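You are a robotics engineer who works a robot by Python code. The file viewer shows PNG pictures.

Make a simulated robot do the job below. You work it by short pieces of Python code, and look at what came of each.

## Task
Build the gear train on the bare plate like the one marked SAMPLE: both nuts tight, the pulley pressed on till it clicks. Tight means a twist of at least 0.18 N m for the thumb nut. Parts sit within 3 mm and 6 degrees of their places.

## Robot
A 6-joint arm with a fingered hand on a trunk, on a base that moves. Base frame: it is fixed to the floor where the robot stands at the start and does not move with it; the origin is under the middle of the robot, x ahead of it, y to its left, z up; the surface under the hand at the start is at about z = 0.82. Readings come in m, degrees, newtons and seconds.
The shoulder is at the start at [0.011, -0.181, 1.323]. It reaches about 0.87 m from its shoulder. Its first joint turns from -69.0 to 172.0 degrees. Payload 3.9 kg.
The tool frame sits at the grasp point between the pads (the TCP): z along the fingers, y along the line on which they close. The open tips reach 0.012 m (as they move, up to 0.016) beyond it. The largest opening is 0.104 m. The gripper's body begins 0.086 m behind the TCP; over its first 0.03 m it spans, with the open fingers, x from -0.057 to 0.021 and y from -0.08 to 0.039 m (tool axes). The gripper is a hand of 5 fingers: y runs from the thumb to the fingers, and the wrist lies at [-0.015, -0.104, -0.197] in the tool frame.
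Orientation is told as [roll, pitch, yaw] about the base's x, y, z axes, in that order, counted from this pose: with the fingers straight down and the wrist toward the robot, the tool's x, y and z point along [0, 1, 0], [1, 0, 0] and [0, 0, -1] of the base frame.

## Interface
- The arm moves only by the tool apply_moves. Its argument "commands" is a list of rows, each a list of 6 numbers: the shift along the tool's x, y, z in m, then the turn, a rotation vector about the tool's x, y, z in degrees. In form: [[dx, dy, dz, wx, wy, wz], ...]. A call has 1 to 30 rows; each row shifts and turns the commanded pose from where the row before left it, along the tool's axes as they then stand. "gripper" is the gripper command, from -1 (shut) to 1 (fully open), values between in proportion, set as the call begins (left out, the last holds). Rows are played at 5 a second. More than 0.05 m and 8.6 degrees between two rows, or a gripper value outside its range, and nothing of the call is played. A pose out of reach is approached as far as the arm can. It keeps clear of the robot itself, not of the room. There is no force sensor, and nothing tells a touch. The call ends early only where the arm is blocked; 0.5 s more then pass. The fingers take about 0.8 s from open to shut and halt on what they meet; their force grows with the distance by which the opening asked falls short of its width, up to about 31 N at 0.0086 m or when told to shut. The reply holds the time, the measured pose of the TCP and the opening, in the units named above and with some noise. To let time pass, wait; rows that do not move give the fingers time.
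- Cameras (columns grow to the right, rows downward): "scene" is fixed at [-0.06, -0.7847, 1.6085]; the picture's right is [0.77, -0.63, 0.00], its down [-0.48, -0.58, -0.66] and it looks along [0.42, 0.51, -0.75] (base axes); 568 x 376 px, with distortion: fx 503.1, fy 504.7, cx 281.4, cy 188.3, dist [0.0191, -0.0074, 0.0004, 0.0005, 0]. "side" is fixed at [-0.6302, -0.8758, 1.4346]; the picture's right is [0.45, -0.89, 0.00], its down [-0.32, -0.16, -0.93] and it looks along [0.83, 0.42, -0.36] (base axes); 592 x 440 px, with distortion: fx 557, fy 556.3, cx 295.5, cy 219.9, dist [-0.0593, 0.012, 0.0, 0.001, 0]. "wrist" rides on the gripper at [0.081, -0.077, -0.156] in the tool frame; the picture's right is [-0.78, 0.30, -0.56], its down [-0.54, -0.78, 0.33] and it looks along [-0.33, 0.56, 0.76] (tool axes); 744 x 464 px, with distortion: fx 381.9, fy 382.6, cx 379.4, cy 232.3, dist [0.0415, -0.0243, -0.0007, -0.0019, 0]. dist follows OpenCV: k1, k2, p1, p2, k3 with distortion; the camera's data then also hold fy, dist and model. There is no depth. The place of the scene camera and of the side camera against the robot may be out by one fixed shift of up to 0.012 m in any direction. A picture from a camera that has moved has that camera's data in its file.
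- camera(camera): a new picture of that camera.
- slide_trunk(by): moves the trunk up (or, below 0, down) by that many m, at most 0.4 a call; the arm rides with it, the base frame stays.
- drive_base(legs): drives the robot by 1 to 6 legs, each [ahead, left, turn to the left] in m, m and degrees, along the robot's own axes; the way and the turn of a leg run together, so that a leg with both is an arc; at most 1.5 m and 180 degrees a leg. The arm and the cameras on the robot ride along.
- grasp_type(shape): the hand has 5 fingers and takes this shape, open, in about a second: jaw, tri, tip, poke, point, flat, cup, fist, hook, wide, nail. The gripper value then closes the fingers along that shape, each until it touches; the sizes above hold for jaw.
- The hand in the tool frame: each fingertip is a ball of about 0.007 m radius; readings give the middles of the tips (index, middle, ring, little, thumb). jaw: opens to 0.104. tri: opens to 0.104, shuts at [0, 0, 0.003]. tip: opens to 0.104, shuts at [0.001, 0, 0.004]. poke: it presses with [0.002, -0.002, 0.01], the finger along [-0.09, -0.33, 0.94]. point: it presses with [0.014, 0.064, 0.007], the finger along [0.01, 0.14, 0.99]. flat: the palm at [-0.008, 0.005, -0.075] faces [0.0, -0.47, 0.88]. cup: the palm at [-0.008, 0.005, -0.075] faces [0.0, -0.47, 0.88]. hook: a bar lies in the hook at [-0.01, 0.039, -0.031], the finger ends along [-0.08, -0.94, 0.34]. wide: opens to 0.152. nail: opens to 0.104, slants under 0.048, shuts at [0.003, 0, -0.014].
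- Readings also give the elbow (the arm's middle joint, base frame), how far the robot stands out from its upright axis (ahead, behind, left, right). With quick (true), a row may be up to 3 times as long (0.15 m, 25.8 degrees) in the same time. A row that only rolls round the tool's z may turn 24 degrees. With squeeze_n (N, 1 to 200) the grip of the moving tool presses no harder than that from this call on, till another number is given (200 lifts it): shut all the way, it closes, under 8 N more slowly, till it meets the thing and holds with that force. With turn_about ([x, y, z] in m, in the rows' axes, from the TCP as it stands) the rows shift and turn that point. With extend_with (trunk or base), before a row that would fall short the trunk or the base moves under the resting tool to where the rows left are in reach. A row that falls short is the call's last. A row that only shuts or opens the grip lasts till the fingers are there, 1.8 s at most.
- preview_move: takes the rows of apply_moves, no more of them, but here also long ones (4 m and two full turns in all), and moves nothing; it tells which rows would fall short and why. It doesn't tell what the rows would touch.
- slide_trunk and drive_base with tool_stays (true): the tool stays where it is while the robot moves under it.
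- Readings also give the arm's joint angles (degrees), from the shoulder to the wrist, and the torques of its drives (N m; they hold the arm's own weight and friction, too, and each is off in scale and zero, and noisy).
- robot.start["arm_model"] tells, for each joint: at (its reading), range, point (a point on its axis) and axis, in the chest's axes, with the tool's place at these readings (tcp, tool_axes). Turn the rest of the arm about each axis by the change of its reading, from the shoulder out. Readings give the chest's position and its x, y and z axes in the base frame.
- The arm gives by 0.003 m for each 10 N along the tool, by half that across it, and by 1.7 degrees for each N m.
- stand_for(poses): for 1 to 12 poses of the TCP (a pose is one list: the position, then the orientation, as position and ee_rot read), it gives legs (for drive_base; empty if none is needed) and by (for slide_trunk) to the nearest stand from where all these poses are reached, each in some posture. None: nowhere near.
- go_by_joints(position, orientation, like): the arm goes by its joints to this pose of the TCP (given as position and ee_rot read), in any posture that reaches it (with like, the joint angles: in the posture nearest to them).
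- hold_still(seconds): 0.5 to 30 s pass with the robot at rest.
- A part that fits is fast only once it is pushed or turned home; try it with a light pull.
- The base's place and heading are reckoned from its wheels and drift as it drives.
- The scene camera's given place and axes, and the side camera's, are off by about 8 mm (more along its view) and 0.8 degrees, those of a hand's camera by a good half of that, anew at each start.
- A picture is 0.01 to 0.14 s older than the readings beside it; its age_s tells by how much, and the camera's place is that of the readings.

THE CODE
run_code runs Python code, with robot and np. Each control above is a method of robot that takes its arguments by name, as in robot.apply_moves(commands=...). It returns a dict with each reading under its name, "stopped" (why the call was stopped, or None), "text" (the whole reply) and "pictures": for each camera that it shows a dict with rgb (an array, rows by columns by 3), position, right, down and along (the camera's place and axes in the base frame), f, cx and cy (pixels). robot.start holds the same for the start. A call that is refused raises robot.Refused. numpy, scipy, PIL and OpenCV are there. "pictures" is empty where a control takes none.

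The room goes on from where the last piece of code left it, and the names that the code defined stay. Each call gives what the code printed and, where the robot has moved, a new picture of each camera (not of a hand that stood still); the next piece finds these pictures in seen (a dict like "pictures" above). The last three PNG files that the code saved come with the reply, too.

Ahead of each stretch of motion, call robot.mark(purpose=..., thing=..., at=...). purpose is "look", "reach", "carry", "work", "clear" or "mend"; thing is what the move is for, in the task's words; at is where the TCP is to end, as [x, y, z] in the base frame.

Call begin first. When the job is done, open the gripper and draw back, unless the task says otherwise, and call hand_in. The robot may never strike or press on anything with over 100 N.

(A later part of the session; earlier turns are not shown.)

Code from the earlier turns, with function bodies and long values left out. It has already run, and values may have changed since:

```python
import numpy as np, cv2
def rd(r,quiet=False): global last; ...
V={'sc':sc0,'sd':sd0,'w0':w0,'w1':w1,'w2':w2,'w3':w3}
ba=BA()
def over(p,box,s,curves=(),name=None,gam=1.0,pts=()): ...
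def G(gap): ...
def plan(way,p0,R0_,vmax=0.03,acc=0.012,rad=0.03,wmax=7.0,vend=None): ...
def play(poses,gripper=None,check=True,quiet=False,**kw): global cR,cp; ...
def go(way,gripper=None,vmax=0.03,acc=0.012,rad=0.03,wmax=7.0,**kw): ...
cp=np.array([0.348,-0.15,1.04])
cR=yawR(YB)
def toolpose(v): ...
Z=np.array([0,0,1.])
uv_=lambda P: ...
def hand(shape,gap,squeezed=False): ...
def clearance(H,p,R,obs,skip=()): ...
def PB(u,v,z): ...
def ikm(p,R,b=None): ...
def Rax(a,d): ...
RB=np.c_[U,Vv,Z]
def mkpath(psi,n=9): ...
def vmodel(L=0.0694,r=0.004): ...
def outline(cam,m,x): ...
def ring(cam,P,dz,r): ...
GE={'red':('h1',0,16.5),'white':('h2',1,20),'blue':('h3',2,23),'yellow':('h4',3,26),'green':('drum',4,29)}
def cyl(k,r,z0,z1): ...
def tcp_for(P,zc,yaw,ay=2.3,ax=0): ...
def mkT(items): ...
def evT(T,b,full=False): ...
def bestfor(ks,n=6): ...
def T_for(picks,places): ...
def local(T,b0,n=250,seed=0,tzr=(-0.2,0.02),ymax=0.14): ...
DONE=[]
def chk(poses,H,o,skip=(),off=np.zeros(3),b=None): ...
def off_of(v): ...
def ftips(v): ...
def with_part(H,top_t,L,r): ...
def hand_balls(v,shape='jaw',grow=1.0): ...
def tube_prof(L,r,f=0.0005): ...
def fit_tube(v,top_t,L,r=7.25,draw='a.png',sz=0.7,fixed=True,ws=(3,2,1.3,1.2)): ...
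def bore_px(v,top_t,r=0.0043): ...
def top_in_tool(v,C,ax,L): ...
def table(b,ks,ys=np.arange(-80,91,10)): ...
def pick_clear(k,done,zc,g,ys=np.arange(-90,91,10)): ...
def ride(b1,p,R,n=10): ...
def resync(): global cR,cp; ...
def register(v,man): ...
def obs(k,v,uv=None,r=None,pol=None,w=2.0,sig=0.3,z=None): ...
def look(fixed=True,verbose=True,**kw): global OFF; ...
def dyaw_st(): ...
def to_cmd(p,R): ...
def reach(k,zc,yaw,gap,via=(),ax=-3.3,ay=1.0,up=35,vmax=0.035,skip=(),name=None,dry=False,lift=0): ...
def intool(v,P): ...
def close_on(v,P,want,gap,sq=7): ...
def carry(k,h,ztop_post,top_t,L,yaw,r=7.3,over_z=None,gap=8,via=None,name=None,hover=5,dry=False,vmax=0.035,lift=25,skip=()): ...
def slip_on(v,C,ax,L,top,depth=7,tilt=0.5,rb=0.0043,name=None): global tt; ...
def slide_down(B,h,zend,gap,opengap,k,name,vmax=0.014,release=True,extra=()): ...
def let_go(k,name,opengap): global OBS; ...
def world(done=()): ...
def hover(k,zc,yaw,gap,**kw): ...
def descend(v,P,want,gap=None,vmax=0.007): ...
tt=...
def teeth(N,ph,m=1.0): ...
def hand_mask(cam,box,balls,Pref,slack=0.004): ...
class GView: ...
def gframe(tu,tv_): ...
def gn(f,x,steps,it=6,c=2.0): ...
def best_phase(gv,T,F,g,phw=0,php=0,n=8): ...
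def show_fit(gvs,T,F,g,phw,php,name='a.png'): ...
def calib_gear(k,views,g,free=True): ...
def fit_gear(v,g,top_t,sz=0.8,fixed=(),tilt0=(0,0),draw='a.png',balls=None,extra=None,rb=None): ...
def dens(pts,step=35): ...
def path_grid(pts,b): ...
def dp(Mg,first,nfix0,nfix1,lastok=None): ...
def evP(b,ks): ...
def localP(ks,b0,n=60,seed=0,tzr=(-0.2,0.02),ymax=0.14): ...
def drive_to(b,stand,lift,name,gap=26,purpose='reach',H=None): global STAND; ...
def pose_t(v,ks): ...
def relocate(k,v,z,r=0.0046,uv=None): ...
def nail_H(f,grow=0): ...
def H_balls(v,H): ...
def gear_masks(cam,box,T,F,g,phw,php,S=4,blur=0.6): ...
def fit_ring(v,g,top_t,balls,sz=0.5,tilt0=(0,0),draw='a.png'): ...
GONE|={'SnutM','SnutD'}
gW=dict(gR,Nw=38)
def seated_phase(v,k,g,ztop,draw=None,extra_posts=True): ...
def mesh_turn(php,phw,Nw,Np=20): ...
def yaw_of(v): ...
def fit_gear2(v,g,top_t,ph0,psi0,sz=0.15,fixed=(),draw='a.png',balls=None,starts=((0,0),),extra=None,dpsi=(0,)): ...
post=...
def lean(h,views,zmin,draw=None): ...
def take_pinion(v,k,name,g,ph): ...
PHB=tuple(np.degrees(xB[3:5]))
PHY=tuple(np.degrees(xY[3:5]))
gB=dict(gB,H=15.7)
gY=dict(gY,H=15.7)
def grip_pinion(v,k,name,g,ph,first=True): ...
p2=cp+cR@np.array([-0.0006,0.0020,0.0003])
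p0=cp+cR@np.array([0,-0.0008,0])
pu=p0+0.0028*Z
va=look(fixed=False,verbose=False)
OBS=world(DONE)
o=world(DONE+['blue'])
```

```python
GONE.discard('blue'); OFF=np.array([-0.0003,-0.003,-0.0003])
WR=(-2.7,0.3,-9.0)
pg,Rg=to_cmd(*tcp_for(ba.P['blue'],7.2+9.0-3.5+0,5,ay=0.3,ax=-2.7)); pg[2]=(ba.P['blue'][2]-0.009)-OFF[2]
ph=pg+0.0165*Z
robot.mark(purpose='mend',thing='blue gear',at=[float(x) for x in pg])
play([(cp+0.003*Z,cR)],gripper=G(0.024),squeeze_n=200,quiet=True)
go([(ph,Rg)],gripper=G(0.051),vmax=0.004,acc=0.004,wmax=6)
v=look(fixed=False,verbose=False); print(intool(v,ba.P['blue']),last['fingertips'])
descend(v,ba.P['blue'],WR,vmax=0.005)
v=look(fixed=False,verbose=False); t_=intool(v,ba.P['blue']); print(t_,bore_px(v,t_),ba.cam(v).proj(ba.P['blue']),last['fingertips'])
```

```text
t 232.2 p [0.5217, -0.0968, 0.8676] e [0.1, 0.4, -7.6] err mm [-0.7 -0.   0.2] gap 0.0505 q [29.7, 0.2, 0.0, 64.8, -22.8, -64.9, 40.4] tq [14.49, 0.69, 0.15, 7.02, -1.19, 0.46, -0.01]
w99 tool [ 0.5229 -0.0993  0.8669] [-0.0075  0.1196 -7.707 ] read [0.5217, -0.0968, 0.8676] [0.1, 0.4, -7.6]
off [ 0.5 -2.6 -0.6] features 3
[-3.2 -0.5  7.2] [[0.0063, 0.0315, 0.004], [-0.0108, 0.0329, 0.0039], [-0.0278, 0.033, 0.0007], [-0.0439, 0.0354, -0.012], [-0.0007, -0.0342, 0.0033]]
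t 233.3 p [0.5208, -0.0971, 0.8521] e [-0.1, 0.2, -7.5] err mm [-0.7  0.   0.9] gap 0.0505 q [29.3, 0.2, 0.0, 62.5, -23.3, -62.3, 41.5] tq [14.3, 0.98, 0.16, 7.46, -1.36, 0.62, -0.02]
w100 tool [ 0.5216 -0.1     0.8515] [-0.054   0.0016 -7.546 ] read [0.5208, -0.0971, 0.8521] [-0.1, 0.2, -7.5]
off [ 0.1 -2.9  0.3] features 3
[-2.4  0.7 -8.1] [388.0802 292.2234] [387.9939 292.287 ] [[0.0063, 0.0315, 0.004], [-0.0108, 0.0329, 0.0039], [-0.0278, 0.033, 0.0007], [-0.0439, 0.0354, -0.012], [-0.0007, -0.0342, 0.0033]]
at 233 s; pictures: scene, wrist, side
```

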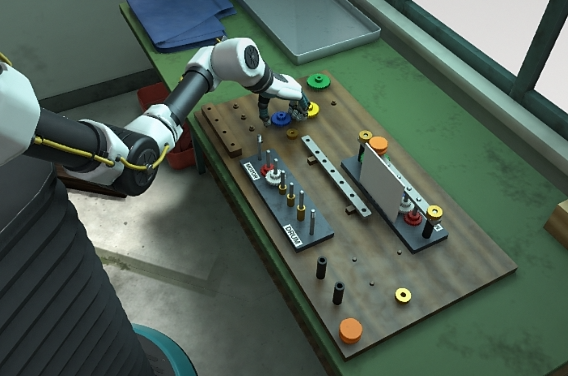

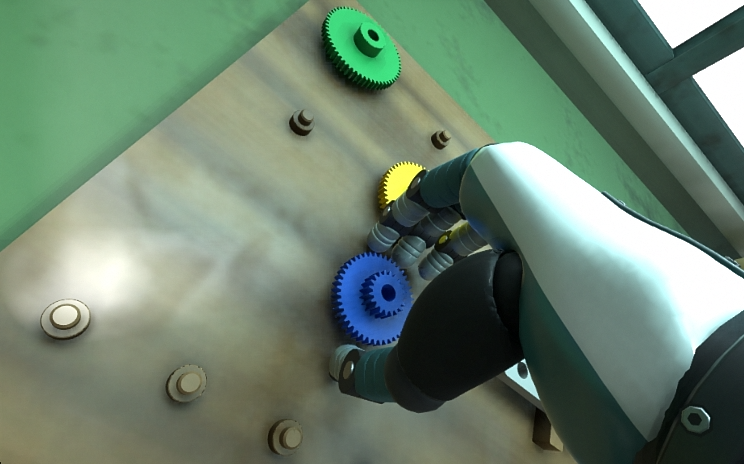

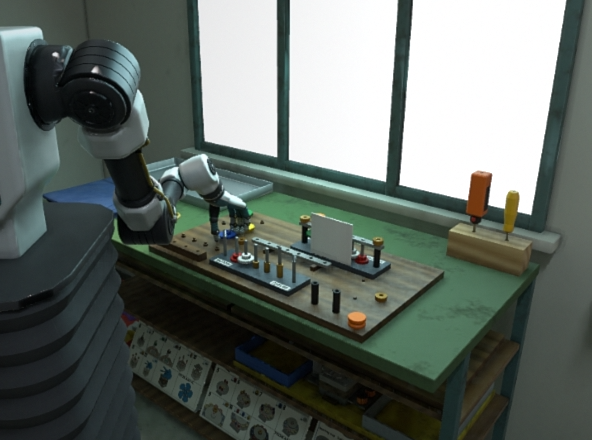

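```python
p2=cp+cR@np.array([-0.0002,0.0004,0.0])
play([(p2,cR)]*4,gripper=G(0.033),squeeze_n=9); print(last['fingertips']); GONE.add('blue')
robot.mark(purpose='carry',thing='blue gear',at=[float(x) for x in ba.P['t3']+0.012*Z])
go([(cp+0.012*Z,cR)],vmax=0.004,acc=0.003); print(last['fingertips'])
v=look(verbose=False); C,ax,x=fit_gear2(v,gB,[-2.5,0.5,-8.2],PHB,0,dpsi=(0,-2.5,2.5))
```

```text
t 235.1 p [0.5213, -0.0972, 0.8522] e [-0.1, 0.2, -7.5] err mm [-0.6  0.2  1. ] gap 0.0368 q [29.3, 0.2, 0.0, 62.4, -23.3, -62.3, 41.4] tq [13.53, 1.33, 0.24, 7.7, -1.09, 0.4, 0.03]
[[0.0054, 0.0255, 0.0044], [-0.0108, 0.0255, 0.0035], [-0.028, 0.0199, -0.0008], [-0.0425, 0.0223, -0.012], [-0.0011, -0.0263, 0.0028]]
t 236.2 p [0.521, -0.0977, 0.8637] e [-0.1, 0.2, -7.5] err mm [-0.9 -0.3  0.5] gap 0.0362 q [29.4, 0.2, 0.0, 64.6, -22.8, -64.4, 40.4] tq [14.69, 1.11, 0.24, 8.01, -1.18, 0.44, -0.05]
[[0.0054, 0.0255, 0.0044], [-0.0108, 0.0255, 0.0035], [-0.028, 0.0199, -0.0008], [-0.0425, 0.0223, -0.012], [-0.0011, -0.0263, 0.0028]]
w101 tool [ 0.5222 -0.1005  0.8638] [ 0.1175  0.2888 -7.6069] read [0.521, -0.0977, 0.8637] [-0.1, 0.2, -7.5]
off [ 0.4 -3.1  0.6] features 2
   [ 98.5 234.2  19.7   0.7   0.6  -6.5] 0.187
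   [ 98.5 234.1  19.7   1.3  -0.    1.5] 0.311
   [ 98.6 234.1  19.5   1.2  -0.    1.6] 0.311
top [ 98.53 234.19  19.68] tilt [0.7 0.6] psi -6.5 bottom [ 98.3 234.    3.9] top in tool [-2.8  0.3 -8. ]
at 236 s; pictures: scene, wrist, side, a.png
```

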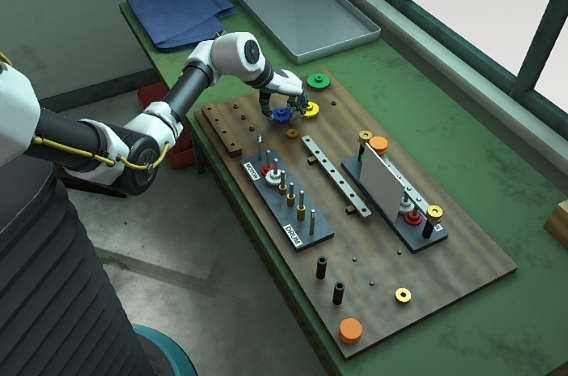

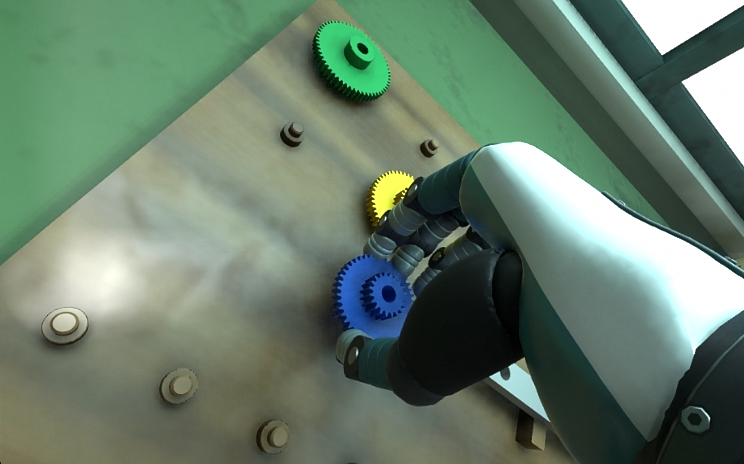

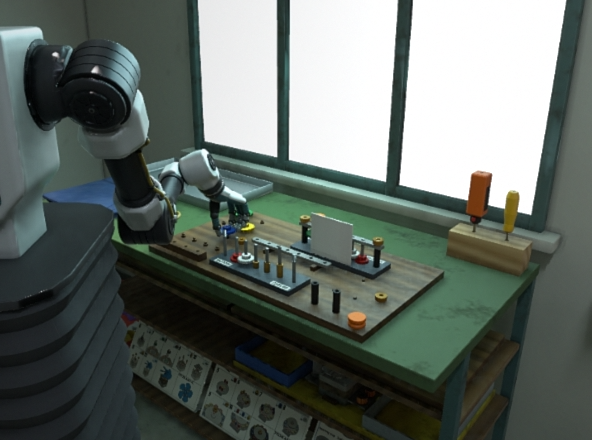

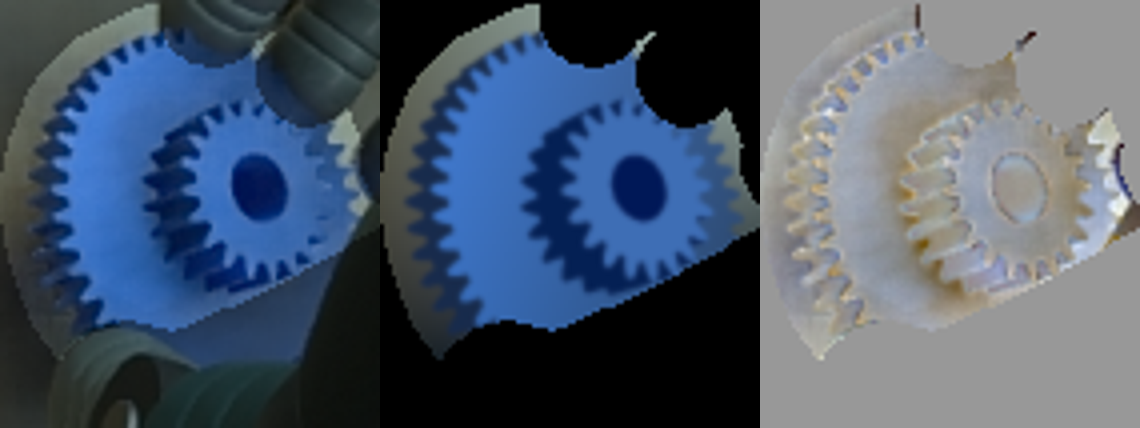

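```python
def go_gear(k,tk,name,g,PH,x,php,yaw0,top_t,gap,ztop=59.7,over_z=84,**kw):
    y0=yaw_of(v); yaw=yaw0+mesh_turn(php,PH[0]+x[5]+yaw0-y0,g['Nw']); print('yaw',yaw)
    if carry(k,tk,ztop,top_t,g['H'],yaw,r=g['Nw']/2+1,gap=gap,name=name,lift=12,vmax=0.032,over_z=over_z,skip=(GE[k][0],),**kw):
        v2=look(); print(last['fingertips']); return v2,fit_gear2(v2,g,top_t,PH,x[5]+yaw_of(v2)-y0,dpsi=(0,))
    return None,None
OFF=np.array([-0.0003,-0.0025,0.0])
v,(C,ax,x)=go_gear('blue','t3','blue gear',gB,PHB,x,-2.3,6,[-2.7,0.3,-8.1],38)
print('mesh turn',mesh_turn(-2.3,PHB[0]+x[5],44), uv_(ba.P['t3']))
cam=ba.cam(v); t=uv_(ba.P['t3']); h=uv_(ba.P['h3'])
over(V[v],(270,215,450,375),6,[(outline(cam,vmodel(0.0597),[h[0],h[1],0,np.degrees((t[0]-h[0])/60),np.degrees((t[1]-h[1])/60)]),'red')],'b.png',gam=0.7)
```

```text
yaw 6.098228398571811
rows 12 clear (9.0, 'part', 'h4') at 11 ik min 14 at 0
t 240.0 p [0.3809, -0.2737, 0.9252] e [-0.1, 0.1, -6.4] err mm [-0.3 -1.5  0.7] gap 0.0362 q [-7.4, 25.6, 0.0, 119.9, 0.0, -83.7, 44.9] tq [6.06, 6.82, 1.15, 6.85, -1.28, 0.4, 0.01]
w102 dpose [-0.4  -0.32 -0.15] [-0.004  0.026 -0.034] b0:0.03 b1:0.04 b2:0.05 b3:0.05 studM:0.01 studD:0.01 nutA:0.03
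w102 tool [ 0.3802 -0.2747  0.9262] [-0.1341  0.1784 -6.6307] read [0.3809, -0.2737, 0.9252] [-0.1, 0.1, -6.4]
off [-1.  -2.5  1.7] features 7
[[0.0054, 0.0255, 0.0044], [-0.0108, 0.0255, 0.0035], [-0.028, 0.0199, -0.0008], [-0.0425, 0.0223, -0.012], [-0.0011, -0.0263, 0.0028]]
   [-1.5 32.8 82.   0.7  1.  -5.6] 0.312
top [-1.47 32.79 81.95] tilt [0.7 1. ] psi -5.6 bottom [-1.6 32.5 66.2] top in tool [-3.   0.4 -7.9]
mesh turn 0.06424356399259423 [-1.5 33.5 59.6]
at 240 s; pictures: scene, wrist, side, a.png, b.png
```

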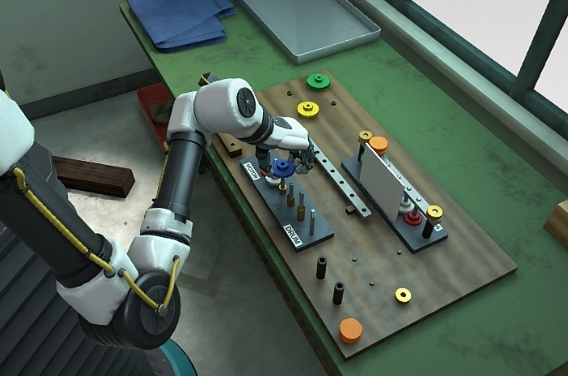

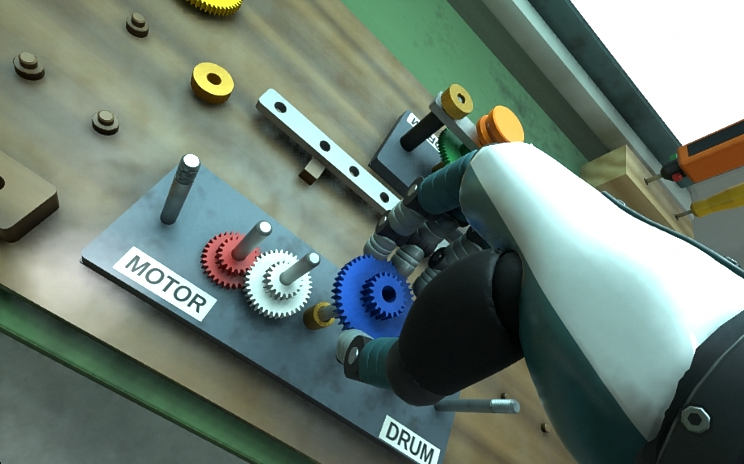

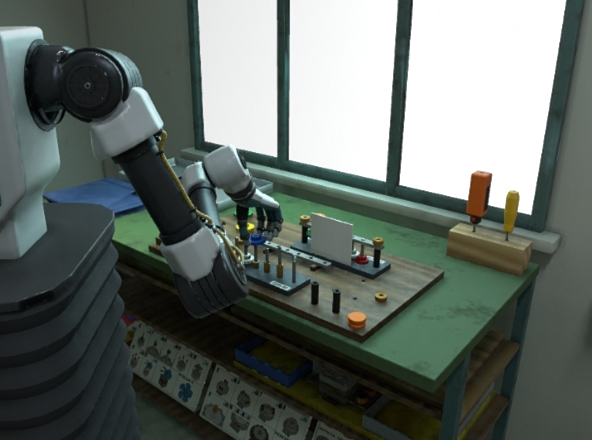

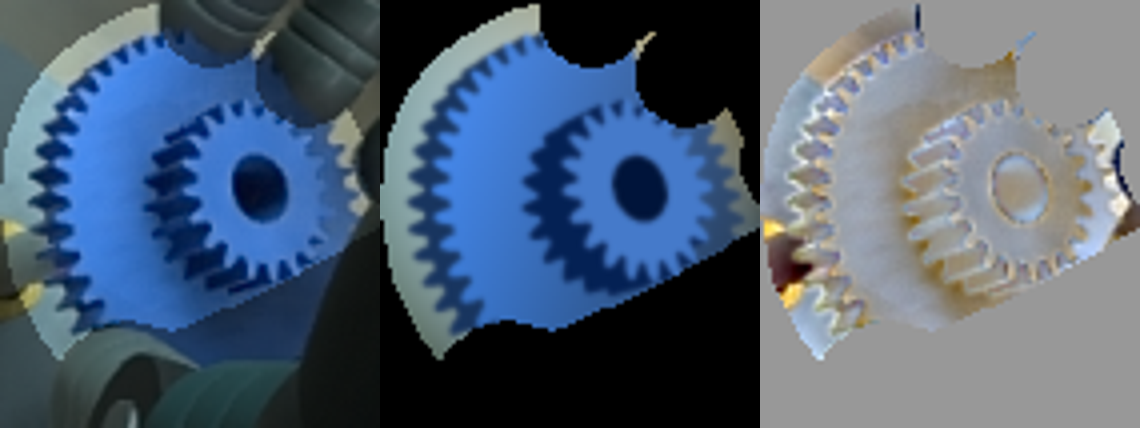

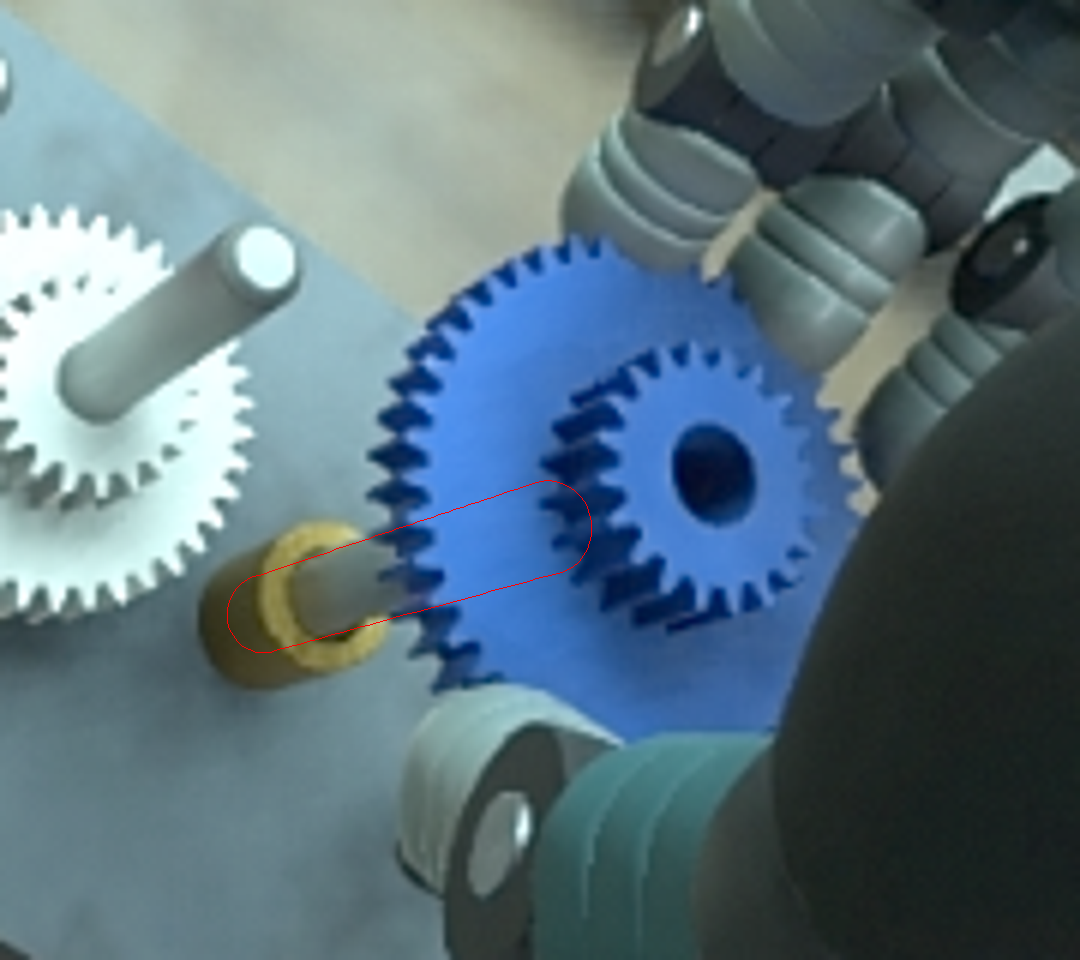

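```python
def on_and_down(v,C,ax,x,k,tk,name,g,PH,php,gap,zstop):
    h=GE[k][0]; psi=x[5]
    v,ok,B=slip_on(v,C,ax,g['H'],ba.P[tk],name=name,tilt=0.5,depth=6); print(ok)
    if not ok: return v,None
    t=uv_(ba.P[h]); d=np.r_[t[:2]-B[:2],zstop-B[2]]*1e-3; poses=plan([(cp+RB@d,cR)],cp,cR,vmax=0.009,acc=0.005)
    c,m=chk(poses,hand('jaw',gap,True),OBS,skip=(k,k+'P'),off=OFF)
    if c<2: return v,None
    play(poses); v=look(fixed=False,verbose=False)
    C,ax,x=fit_gear2(v,g,tt,PH,psi,balls=hand_balls(v,grow=0.3)+post(h,zstop+g['H']+3,76 if h=='drum' else 60))
    print('mesh turn',mesh_turn(php,PH[0]+x[5],g['Nw'])); return v,(C,ax,x)
v,res=on_and_down(v,C,ax,x,'blue','t3','blue gear',gB,PHB,-2.3,38,27)
seated_phase('w102','white',gW,23.8)
```

```text
w103 tool [ 0.3805 -0.2735  0.9129] [ 0.4023 -0.0524 -6.622 ] read [0.3814, -0.2718, 0.9124] [0.3, -0.1, -6.4]
off [-1.  -2.2  1.1] features 6
bore px [388.5809 293.5992] [389.1746 294.9236] bottom now [-1.4 33.9 52.9] [[0.0061, 0.0243, 0.0045], [-0.0108, 0.0255, 0.0035], [-0.028, 0.0199, -0.0008], [-0.0425, 0.0223, -0.012], [-0.0011, -0.0268, 0.0028]]
True
rows 4 clear (14.1, 'index', 'white') at 3 ik min 24 at 3
t 242.5 p [0.3834, -0.2702, 0.8865] e [0.3, -0.1, -6.4] err mm [0.6 0.2 0.5] gap 0.0364 q [-8.5, 22.2, 0.0, 114.0, -2.9, -76.3, 44.2] tq [5.98, 5.81, 0.39, 6.94, -1.26, 0.48, 0.01]
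w104 tool [ 0.3821 -0.2727  0.8873] [ 0.3415 -0.0225 -6.6198] read [0.3834, -0.2702, 0.8865] [0.3, -0.1, -6.4]
off [-0.7 -2.3  1.4] features 6
   [-0.4 34.6 42.9 -0.8 -0.3 -4.3] 0.311
top [-0.44 34.62 42.92] tilt [-0.8 -0.3] psi -4.3 bottom [-0.2 34.7 27.1] top in tool [-3.4 -0.  -7.8]
mesh turn -1.1476288840482192
white offset [0.2  0.54 1.16] phase [ 2.9 -1.1] cost 0.68
at 242 s; pictures: scene, wrist, side, a.png
```

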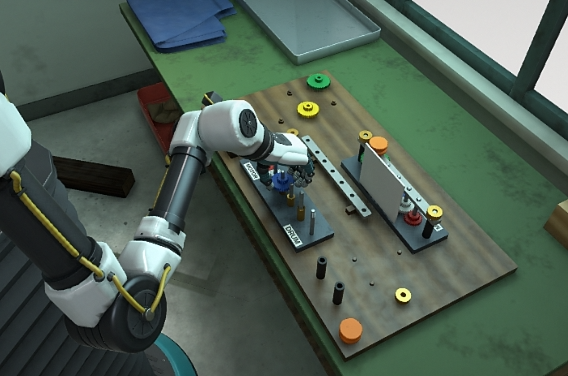

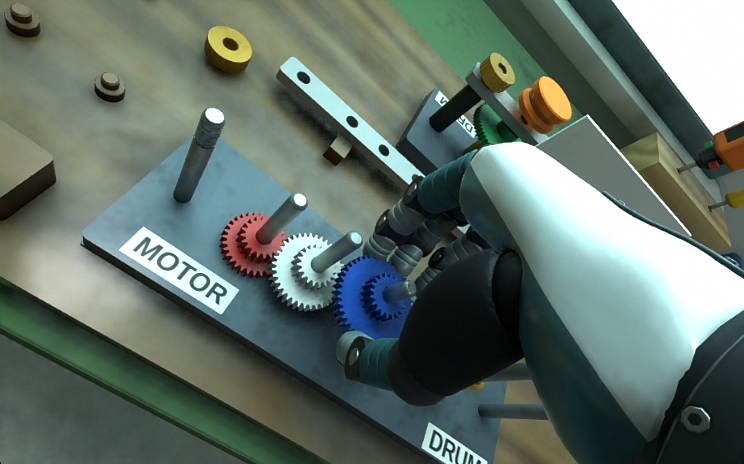

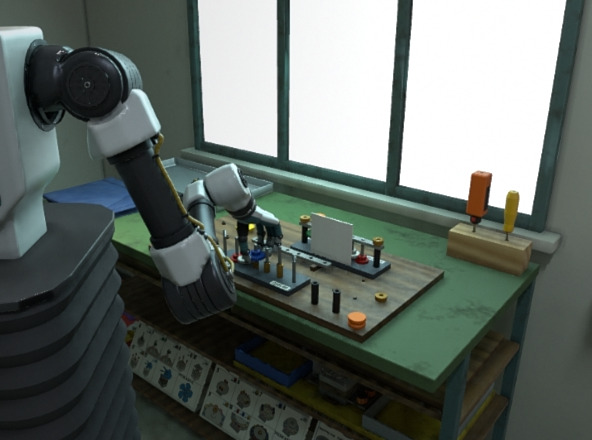

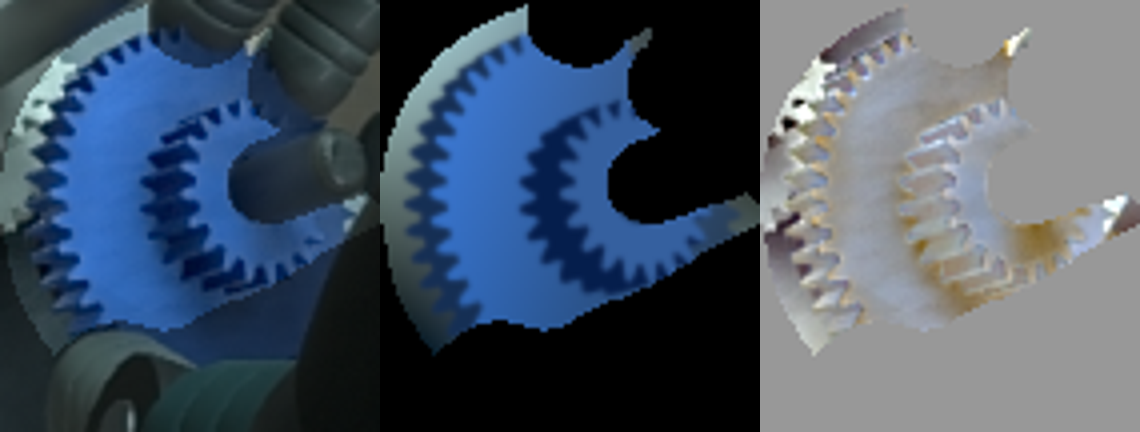

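```python
def mesh_in(C,turn,zend,name):
    Rz=Rax(Z,turn); piv=C-OFF; p1=piv+Rz@(cp-piv)-0.0015*Z; R1=Rz@cR; dz=(uv_(C)[2]-zend-1.5)*1e-3
    robot.mark(purpose='work',thing=name,at=[float(x) for x in p1-dz*Z])
    play([(p1,R1)]+plan([(p1-dz*Z,R1)],p1,R1,vmax=0.003,acc=0.003)); print(last['fingertips'])
    v=look(fixed=False,verbose=False); tp,tR=toolpose(v); print('top by hand',uv_(tp+tR@(tt*1e-3)))
    over(V[v],(285,215,435,355),7,[],'b.png',gam=0.7); return v
C,ax,x=res; v=mesh_in(C,-1.5,15.9,'blue gear')
C,ax,x=fit_gear2(v,gB,tt,PHB,x[5]-1.5,balls=hand_balls(v,grow=0.3)+post('h3',35,60))
```

```text
t 243.8 p [0.3832, -0.2698, 0.8751] e [0.6, -0.3, -8.0] err mm [0.3 0.6 0.3] gap 0.0364 q [-8.6, 20.7, 0.0, 111.9, -4.8, -74.4, 45.4] tq [5.72, 5.75, 0.47, 7.19, -1.05, 0.5, -0.01]
[[0.0061, 0.0243, 0.0045], [-0.0111, 0.0238, 0.0043], [-0.028, 0.0199, -0.0008], [-0.0425, 0.0223, -0.012], [-0.0002, -0.0275, 0.0032]]
w105 tool [ 0.3824 -0.2719  0.8756] [ 0.8053 -0.2469 -8.1621] read [0.3832, -0.2698, 0.8751] [0.6, -0.3, -8.0]
off [-0.5 -1.5  0.8] features 6
top by hand [ 0.  35.9 31.2]
   [-0.5 35.9 31.1 -0.9  2.3 -7.6] 0.566
top [-0.46 35.93 31.05] tilt [-0.9  2.3] psi -7.6 bottom [-0.2 35.3 15.3] top in tool [-2.9 -0.  -7.7]
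at 244 s; pictures: scene, wrist, side, b.png, a.png
```

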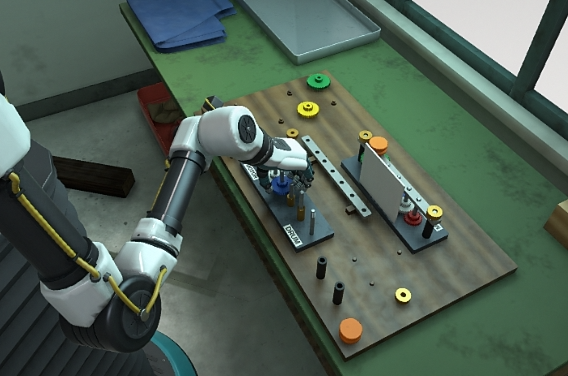

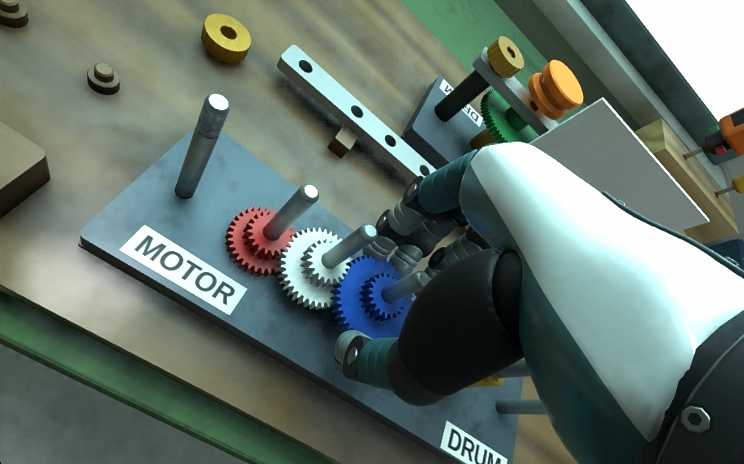

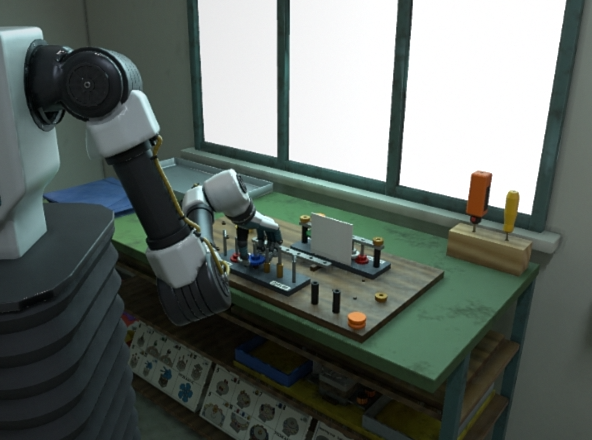

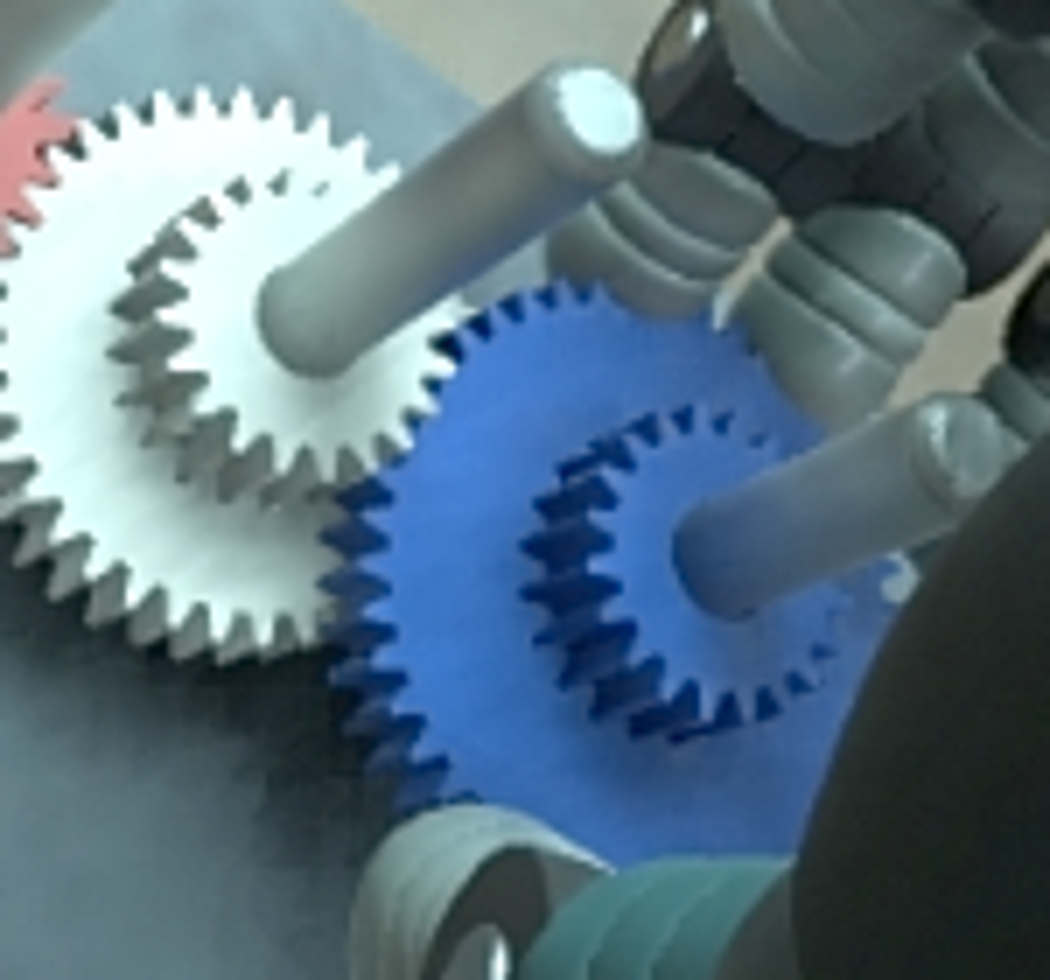

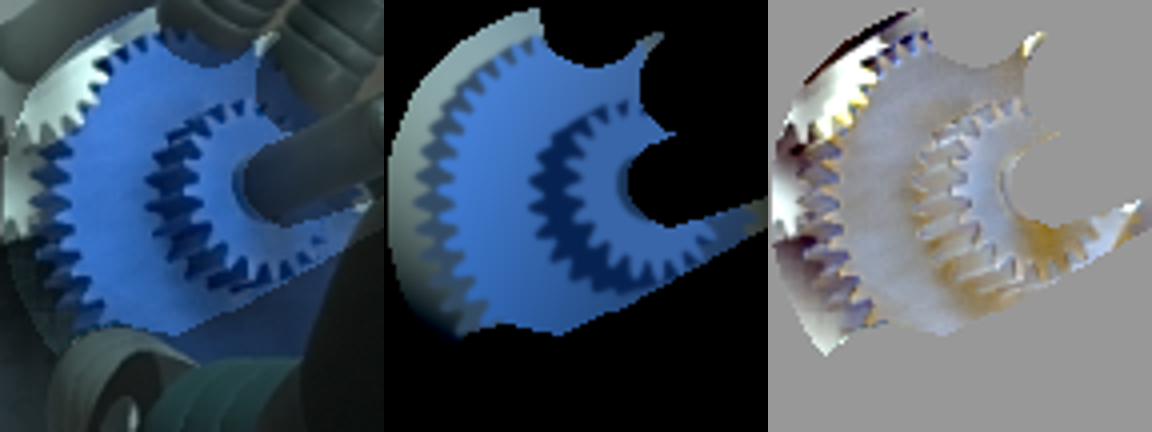

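```python
let_go('blue','blue gear',50)
va=look(fixed=False,verbose=False); _,phBp=seated_phase(va,'blue',gB,31.5,draw='a.png')
OFF=np.array([0.0003,-0.003,0.0])
if reach('yellow',7.3+5,12,60,via=[PB(30,75,100),PB(150,215,60)],lift=66,up=16,name='yellow gear',ay=0.3,ax=-2.7,skip=('blue',)):
    v=look(); print(intool(v,ba.P['yellow']),last['fingertips'])
```

```text
w106 tool [ 0.3828 -0.2716  0.8757] [ 0.8346 -0.2998 -8.1145] read [0.3834, -0.2695, 0.8752] [0.8, -0.2, -7.8]
off [-0.2 -1.2  1. ] features 5
blue offset [-0.14  0.74 -0.44] phase [ 4.  -1.2] cost 0.46
rows 15 clear (17.4, 'thumb', 'blueP') at 0 ik min 22 at 14
t 248.7 p [0.5911, -0.1106, 0.8686] e [0.0, -0.2, -0.9] err mm [1.7 0.3 0.5] gap 0.0579 q [42.0, 5.5, 0.0, 44.4, -14.9, -53.4, 32.4] tq [16.75, 2.36, 0.59, 7.45, -1.09, 0.54, 0.04]
w107 dpose [-0.68  0.04 -0.46] [ 0.008 -0.005 -0.036] yellow:0.02 green:0.01
w107 tool [ 0.5913 -0.1131  0.8686] [ 0.0453 -0.1149 -1.0266] read [0.5911, -0.1106, 0.8686] [0.0, -0.2, -0.9]
off [ 1.9 -2.2  0.5] features 2
[-4.1 -0.8  8.9] [[0.0059, 0.0371, 0.0035], [-0.0102, 0.0368, 0.0041], [-0.0274, 0.0378, 0.0], [-0.0419, 0.0403, -0.0122], [-0.0004, -0.0374, 0.0027]]
at 249 s; pictures: scene, wrist, side, a.png
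```

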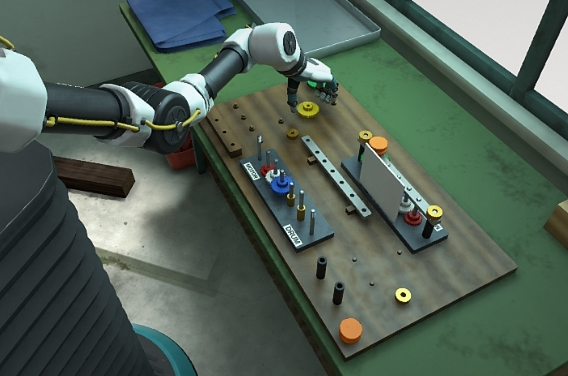

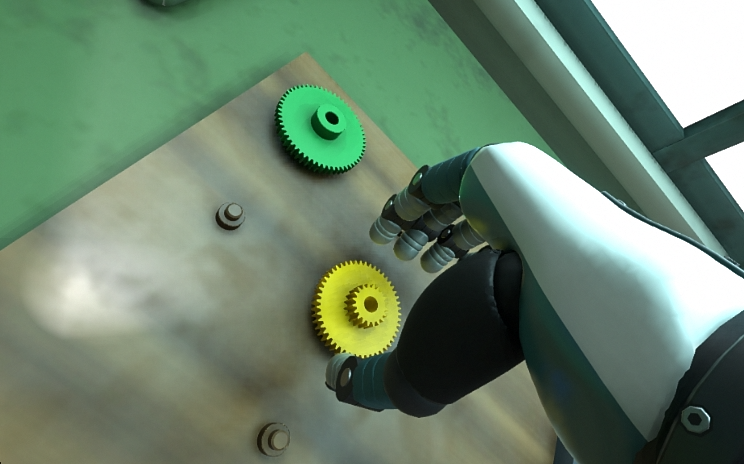

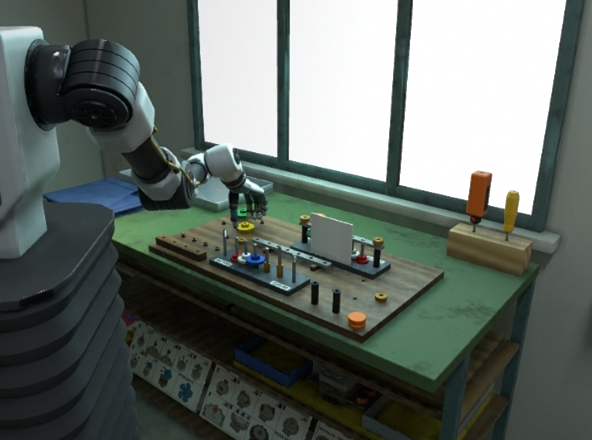

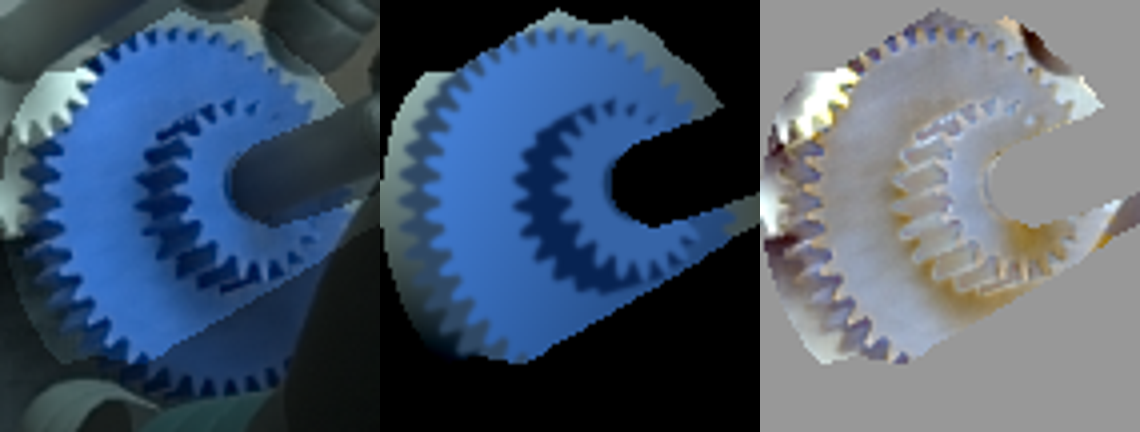

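```python
def take_rim(v,k,name,g,PH,gapc):
    robot.mark(purpose='reach',thing=name,at=[float(x) for x in cp-0.017*Z])
    descend(v,ba.P[k],(-2.7,0.3,-8.4),vmax=0.006)
    v=look(fixed=False,verbose=False); t_=intool(v,ba.P[k]); b=bore_px(v,t_); print(t_,b,ba.cam(v).proj(ba.P[k]))
    if np.linalg.norm(b-ba.cam(v).proj(ba.P[k]))>2: return v,None
    p2=cp+cR@((t_-np.array([-2.7,0.3,-8.2]))*1e-3)
    play([(p2,cR)]*4,gripper=G(gapc*1e-3),squeeze_n=9); print(last['fingertips']); GONE.add(k)
    robot.mark(purpose='carry',thing=name,at=[float(x) for x in ba.P[GE[k][0]]+0.075*Z])
    go([(cp+0.012*Z,cR)],vmax=0.004,acc=0.003); print(last['fingertips'])
    v=look(verbose=False); return v,fit_gear2(v,g,[-2.7,0.3,-8.2],PH,0,dpsi=(0,-2.5,2.5))
v,res=take_rim(v,'yellow','yellow gear',gY,PHY,39)
```

```text
t 250.6 p [0.5874, -0.1135, 0.8501] e [0.0, -0.1, -0.9] err mm [-0.9 -1.2 -0.7] gap 0.0579 q [41.5, 5.6, 0.0, 41.8, -15.5, -50.5, 33.4] tq [16.47, 3.0, 0.65, 7.15, -1.05, 0.7, -0.09]
w108 tool [ 0.5878 -0.1163  0.8511] [ 0.0333  0.0201 -1.1289] read [0.5874, -0.1135, 0.8501] [0.0, -0.1, -0.9]
off [-0.5 -4.   0.4] features 2
[-0.9  2.6 -8.5] [387.1745 287.22  ] [387.1641 287.2363]
t 251.8 p [0.5901, -0.112, 0.8512] e [0.0, -0.2, -0.9] err mm [-0.5 -1.5  0.1] gap 0.0431 q [42.2, 5.5, 0.0, 40.7, -15.7, -50.1, 33.6] tq [16.57, 1.8, 0.43, 7.98, -1.04, 0.56, 0.05]
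[[0.0064, 0.0289, 0.0038], [-0.0111, 0.0286, 0.0037], [-0.0278, 0.0239, 0.0006], [-0.0418, 0.0262, -0.0118], [0.0012, -0.0293, 0.0033]]
t 252.9 p [0.59, -0.1118, 0.8632] e [0.0, -0.2, -0.9] err mm [-0.6 -1.3  0.1] gap 0.0426 q [41.8, 5.6, 0.0, 43.7, -15.0, -52.6, 32.7] tq [16.0, 2.92, 0.62, 7.54, -1.06, 0.55, -0.02]
[[0.0064, 0.0276, 0.0047], [-0.0111, 0.0286, 0.0037], [-0.0283, 0.0216, 0.0], [-0.043, 0.024, -0.0119], [0.0012, -0.0293, 0.0033]]
w109 tool [ 0.5905 -0.1148  0.8637] [ 0.0591  0.029  -1.0238] read [0.59, -0.1118, 0.8632] [0.0, -0.2, -0.9]
off [-0.1 -4.3  0.6] features 1
   [168.4 235.7  19.4  -0.1   0.    0.6] 0.356
   [168.3 235.7  19.5  -0.   -0.1   0.6] 0.356
   [168.3 235.7  19.5  -0.   -0.1   0.5] 0.356
top [168.39 235.66  19.39] tilt [-0.1  0. ] psi 0.6 bottom [168.4 235.7   3.6] top in tool [-2.5  0.2 -7.9]
at 253 s; pictures: scene, wrist, side, a.png
```

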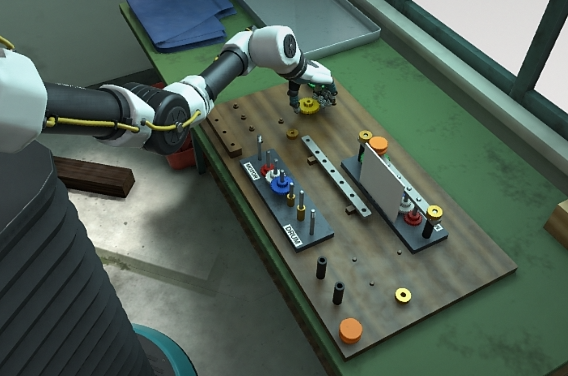

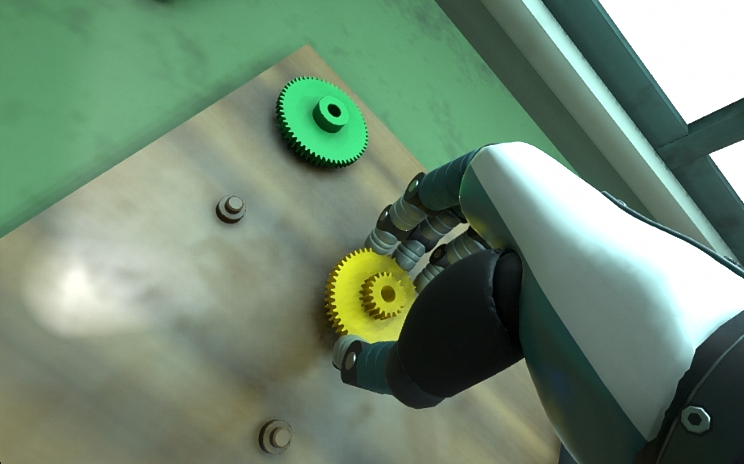

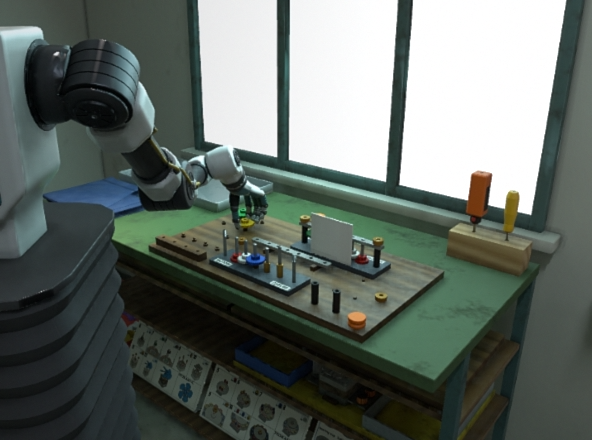

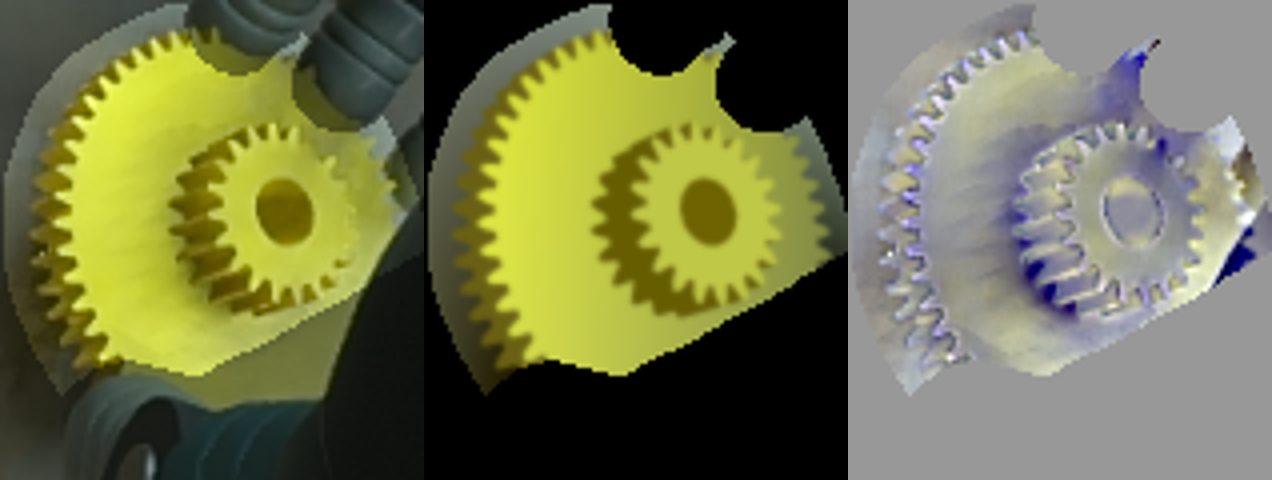

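```python
C,ax,x=res; OFF=np.array([-0.0005,-0.0025,0.001])
v,(C,ax,x)=go_gear('yellow','t4','yellow gear',gY,PHY,x,phBp,5,[-2.6,0.2,-8.0],43)
_,phBp2=seated_phase(v,'blue',gB,31.5); print('mesh turn',mesh_turn(phBp2,PHY[0]+x[5],50), uv_(ba.P['t4']))
cam=ba.cam(v); t=uv_(ba.P['t4']); h=uv_(ba.P['h4'])
over(V[v],(270,215,450,375),6,[(outline(cam,vmodel(0.0597),[h[0],h[1],0,np.degrees((t[0]-h[0])/60),np.degrees((t[1]-h[1])/60)]),'red')],'b.png',gam=0.7)
```

```text
yaw 5.793292084263539
rows 14 clear (8.0, 'part', 'h3') at 13 ik min 21 at 11
t 256.8 p [0.3747, -0.3057, 0.9244] e [0.1, -0.1, -6.8] err mm [-0.3 -1.1  0.8] gap 0.0425 q [-15.3, 37.1, 0.0, 122.2, 6.0, -78.6, 54.6] tq [4.45, 7.95, 0.24, 6.02, -1.28, 0.48, 0.02]
w110 dpose [-0.42 -0.05  0.1 ] [-0.007  0.078 -0.017] b0:0.02 b1:0.01 b2:0.06 b3:0.05 b4:0.08 studM:0.01 nutA:0.02
w110 tool [ 0.3738 -0.3078  0.9248] [ 0.044  -0.0362 -7.0371] read [0.3747, -0.3057, 0.9244] [0.1, -0.1, -6.8]
off [-1.3 -3.2  1.2] features 7
[[0.0064, 0.0276, 0.0047], [-0.0111, 0.0286, 0.0037], [-0.0283, 0.0216, 0.0], [-0.043, 0.024, -0.0119], [0.0012, -0.0293, 0.0033]]
   [-0.5 -0.7 80.4 -0.1  0.9 -5.9] 0.365
top [-0.55 -0.68 80.42] tilt [-0.1  0.9] psi -5.9 bottom [-0.5 -0.9 64.6] top in tool [-2.7  0.4 -7.8]
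blue offset [-0.39  0.92  0.02] phase [ 4. -1.] cost 0.56
mesh turn 0.4391309679922671 [-0.8  0.8 59.6]
at 257 s; pictures: scene, wrist, side, a.png, b.png
```

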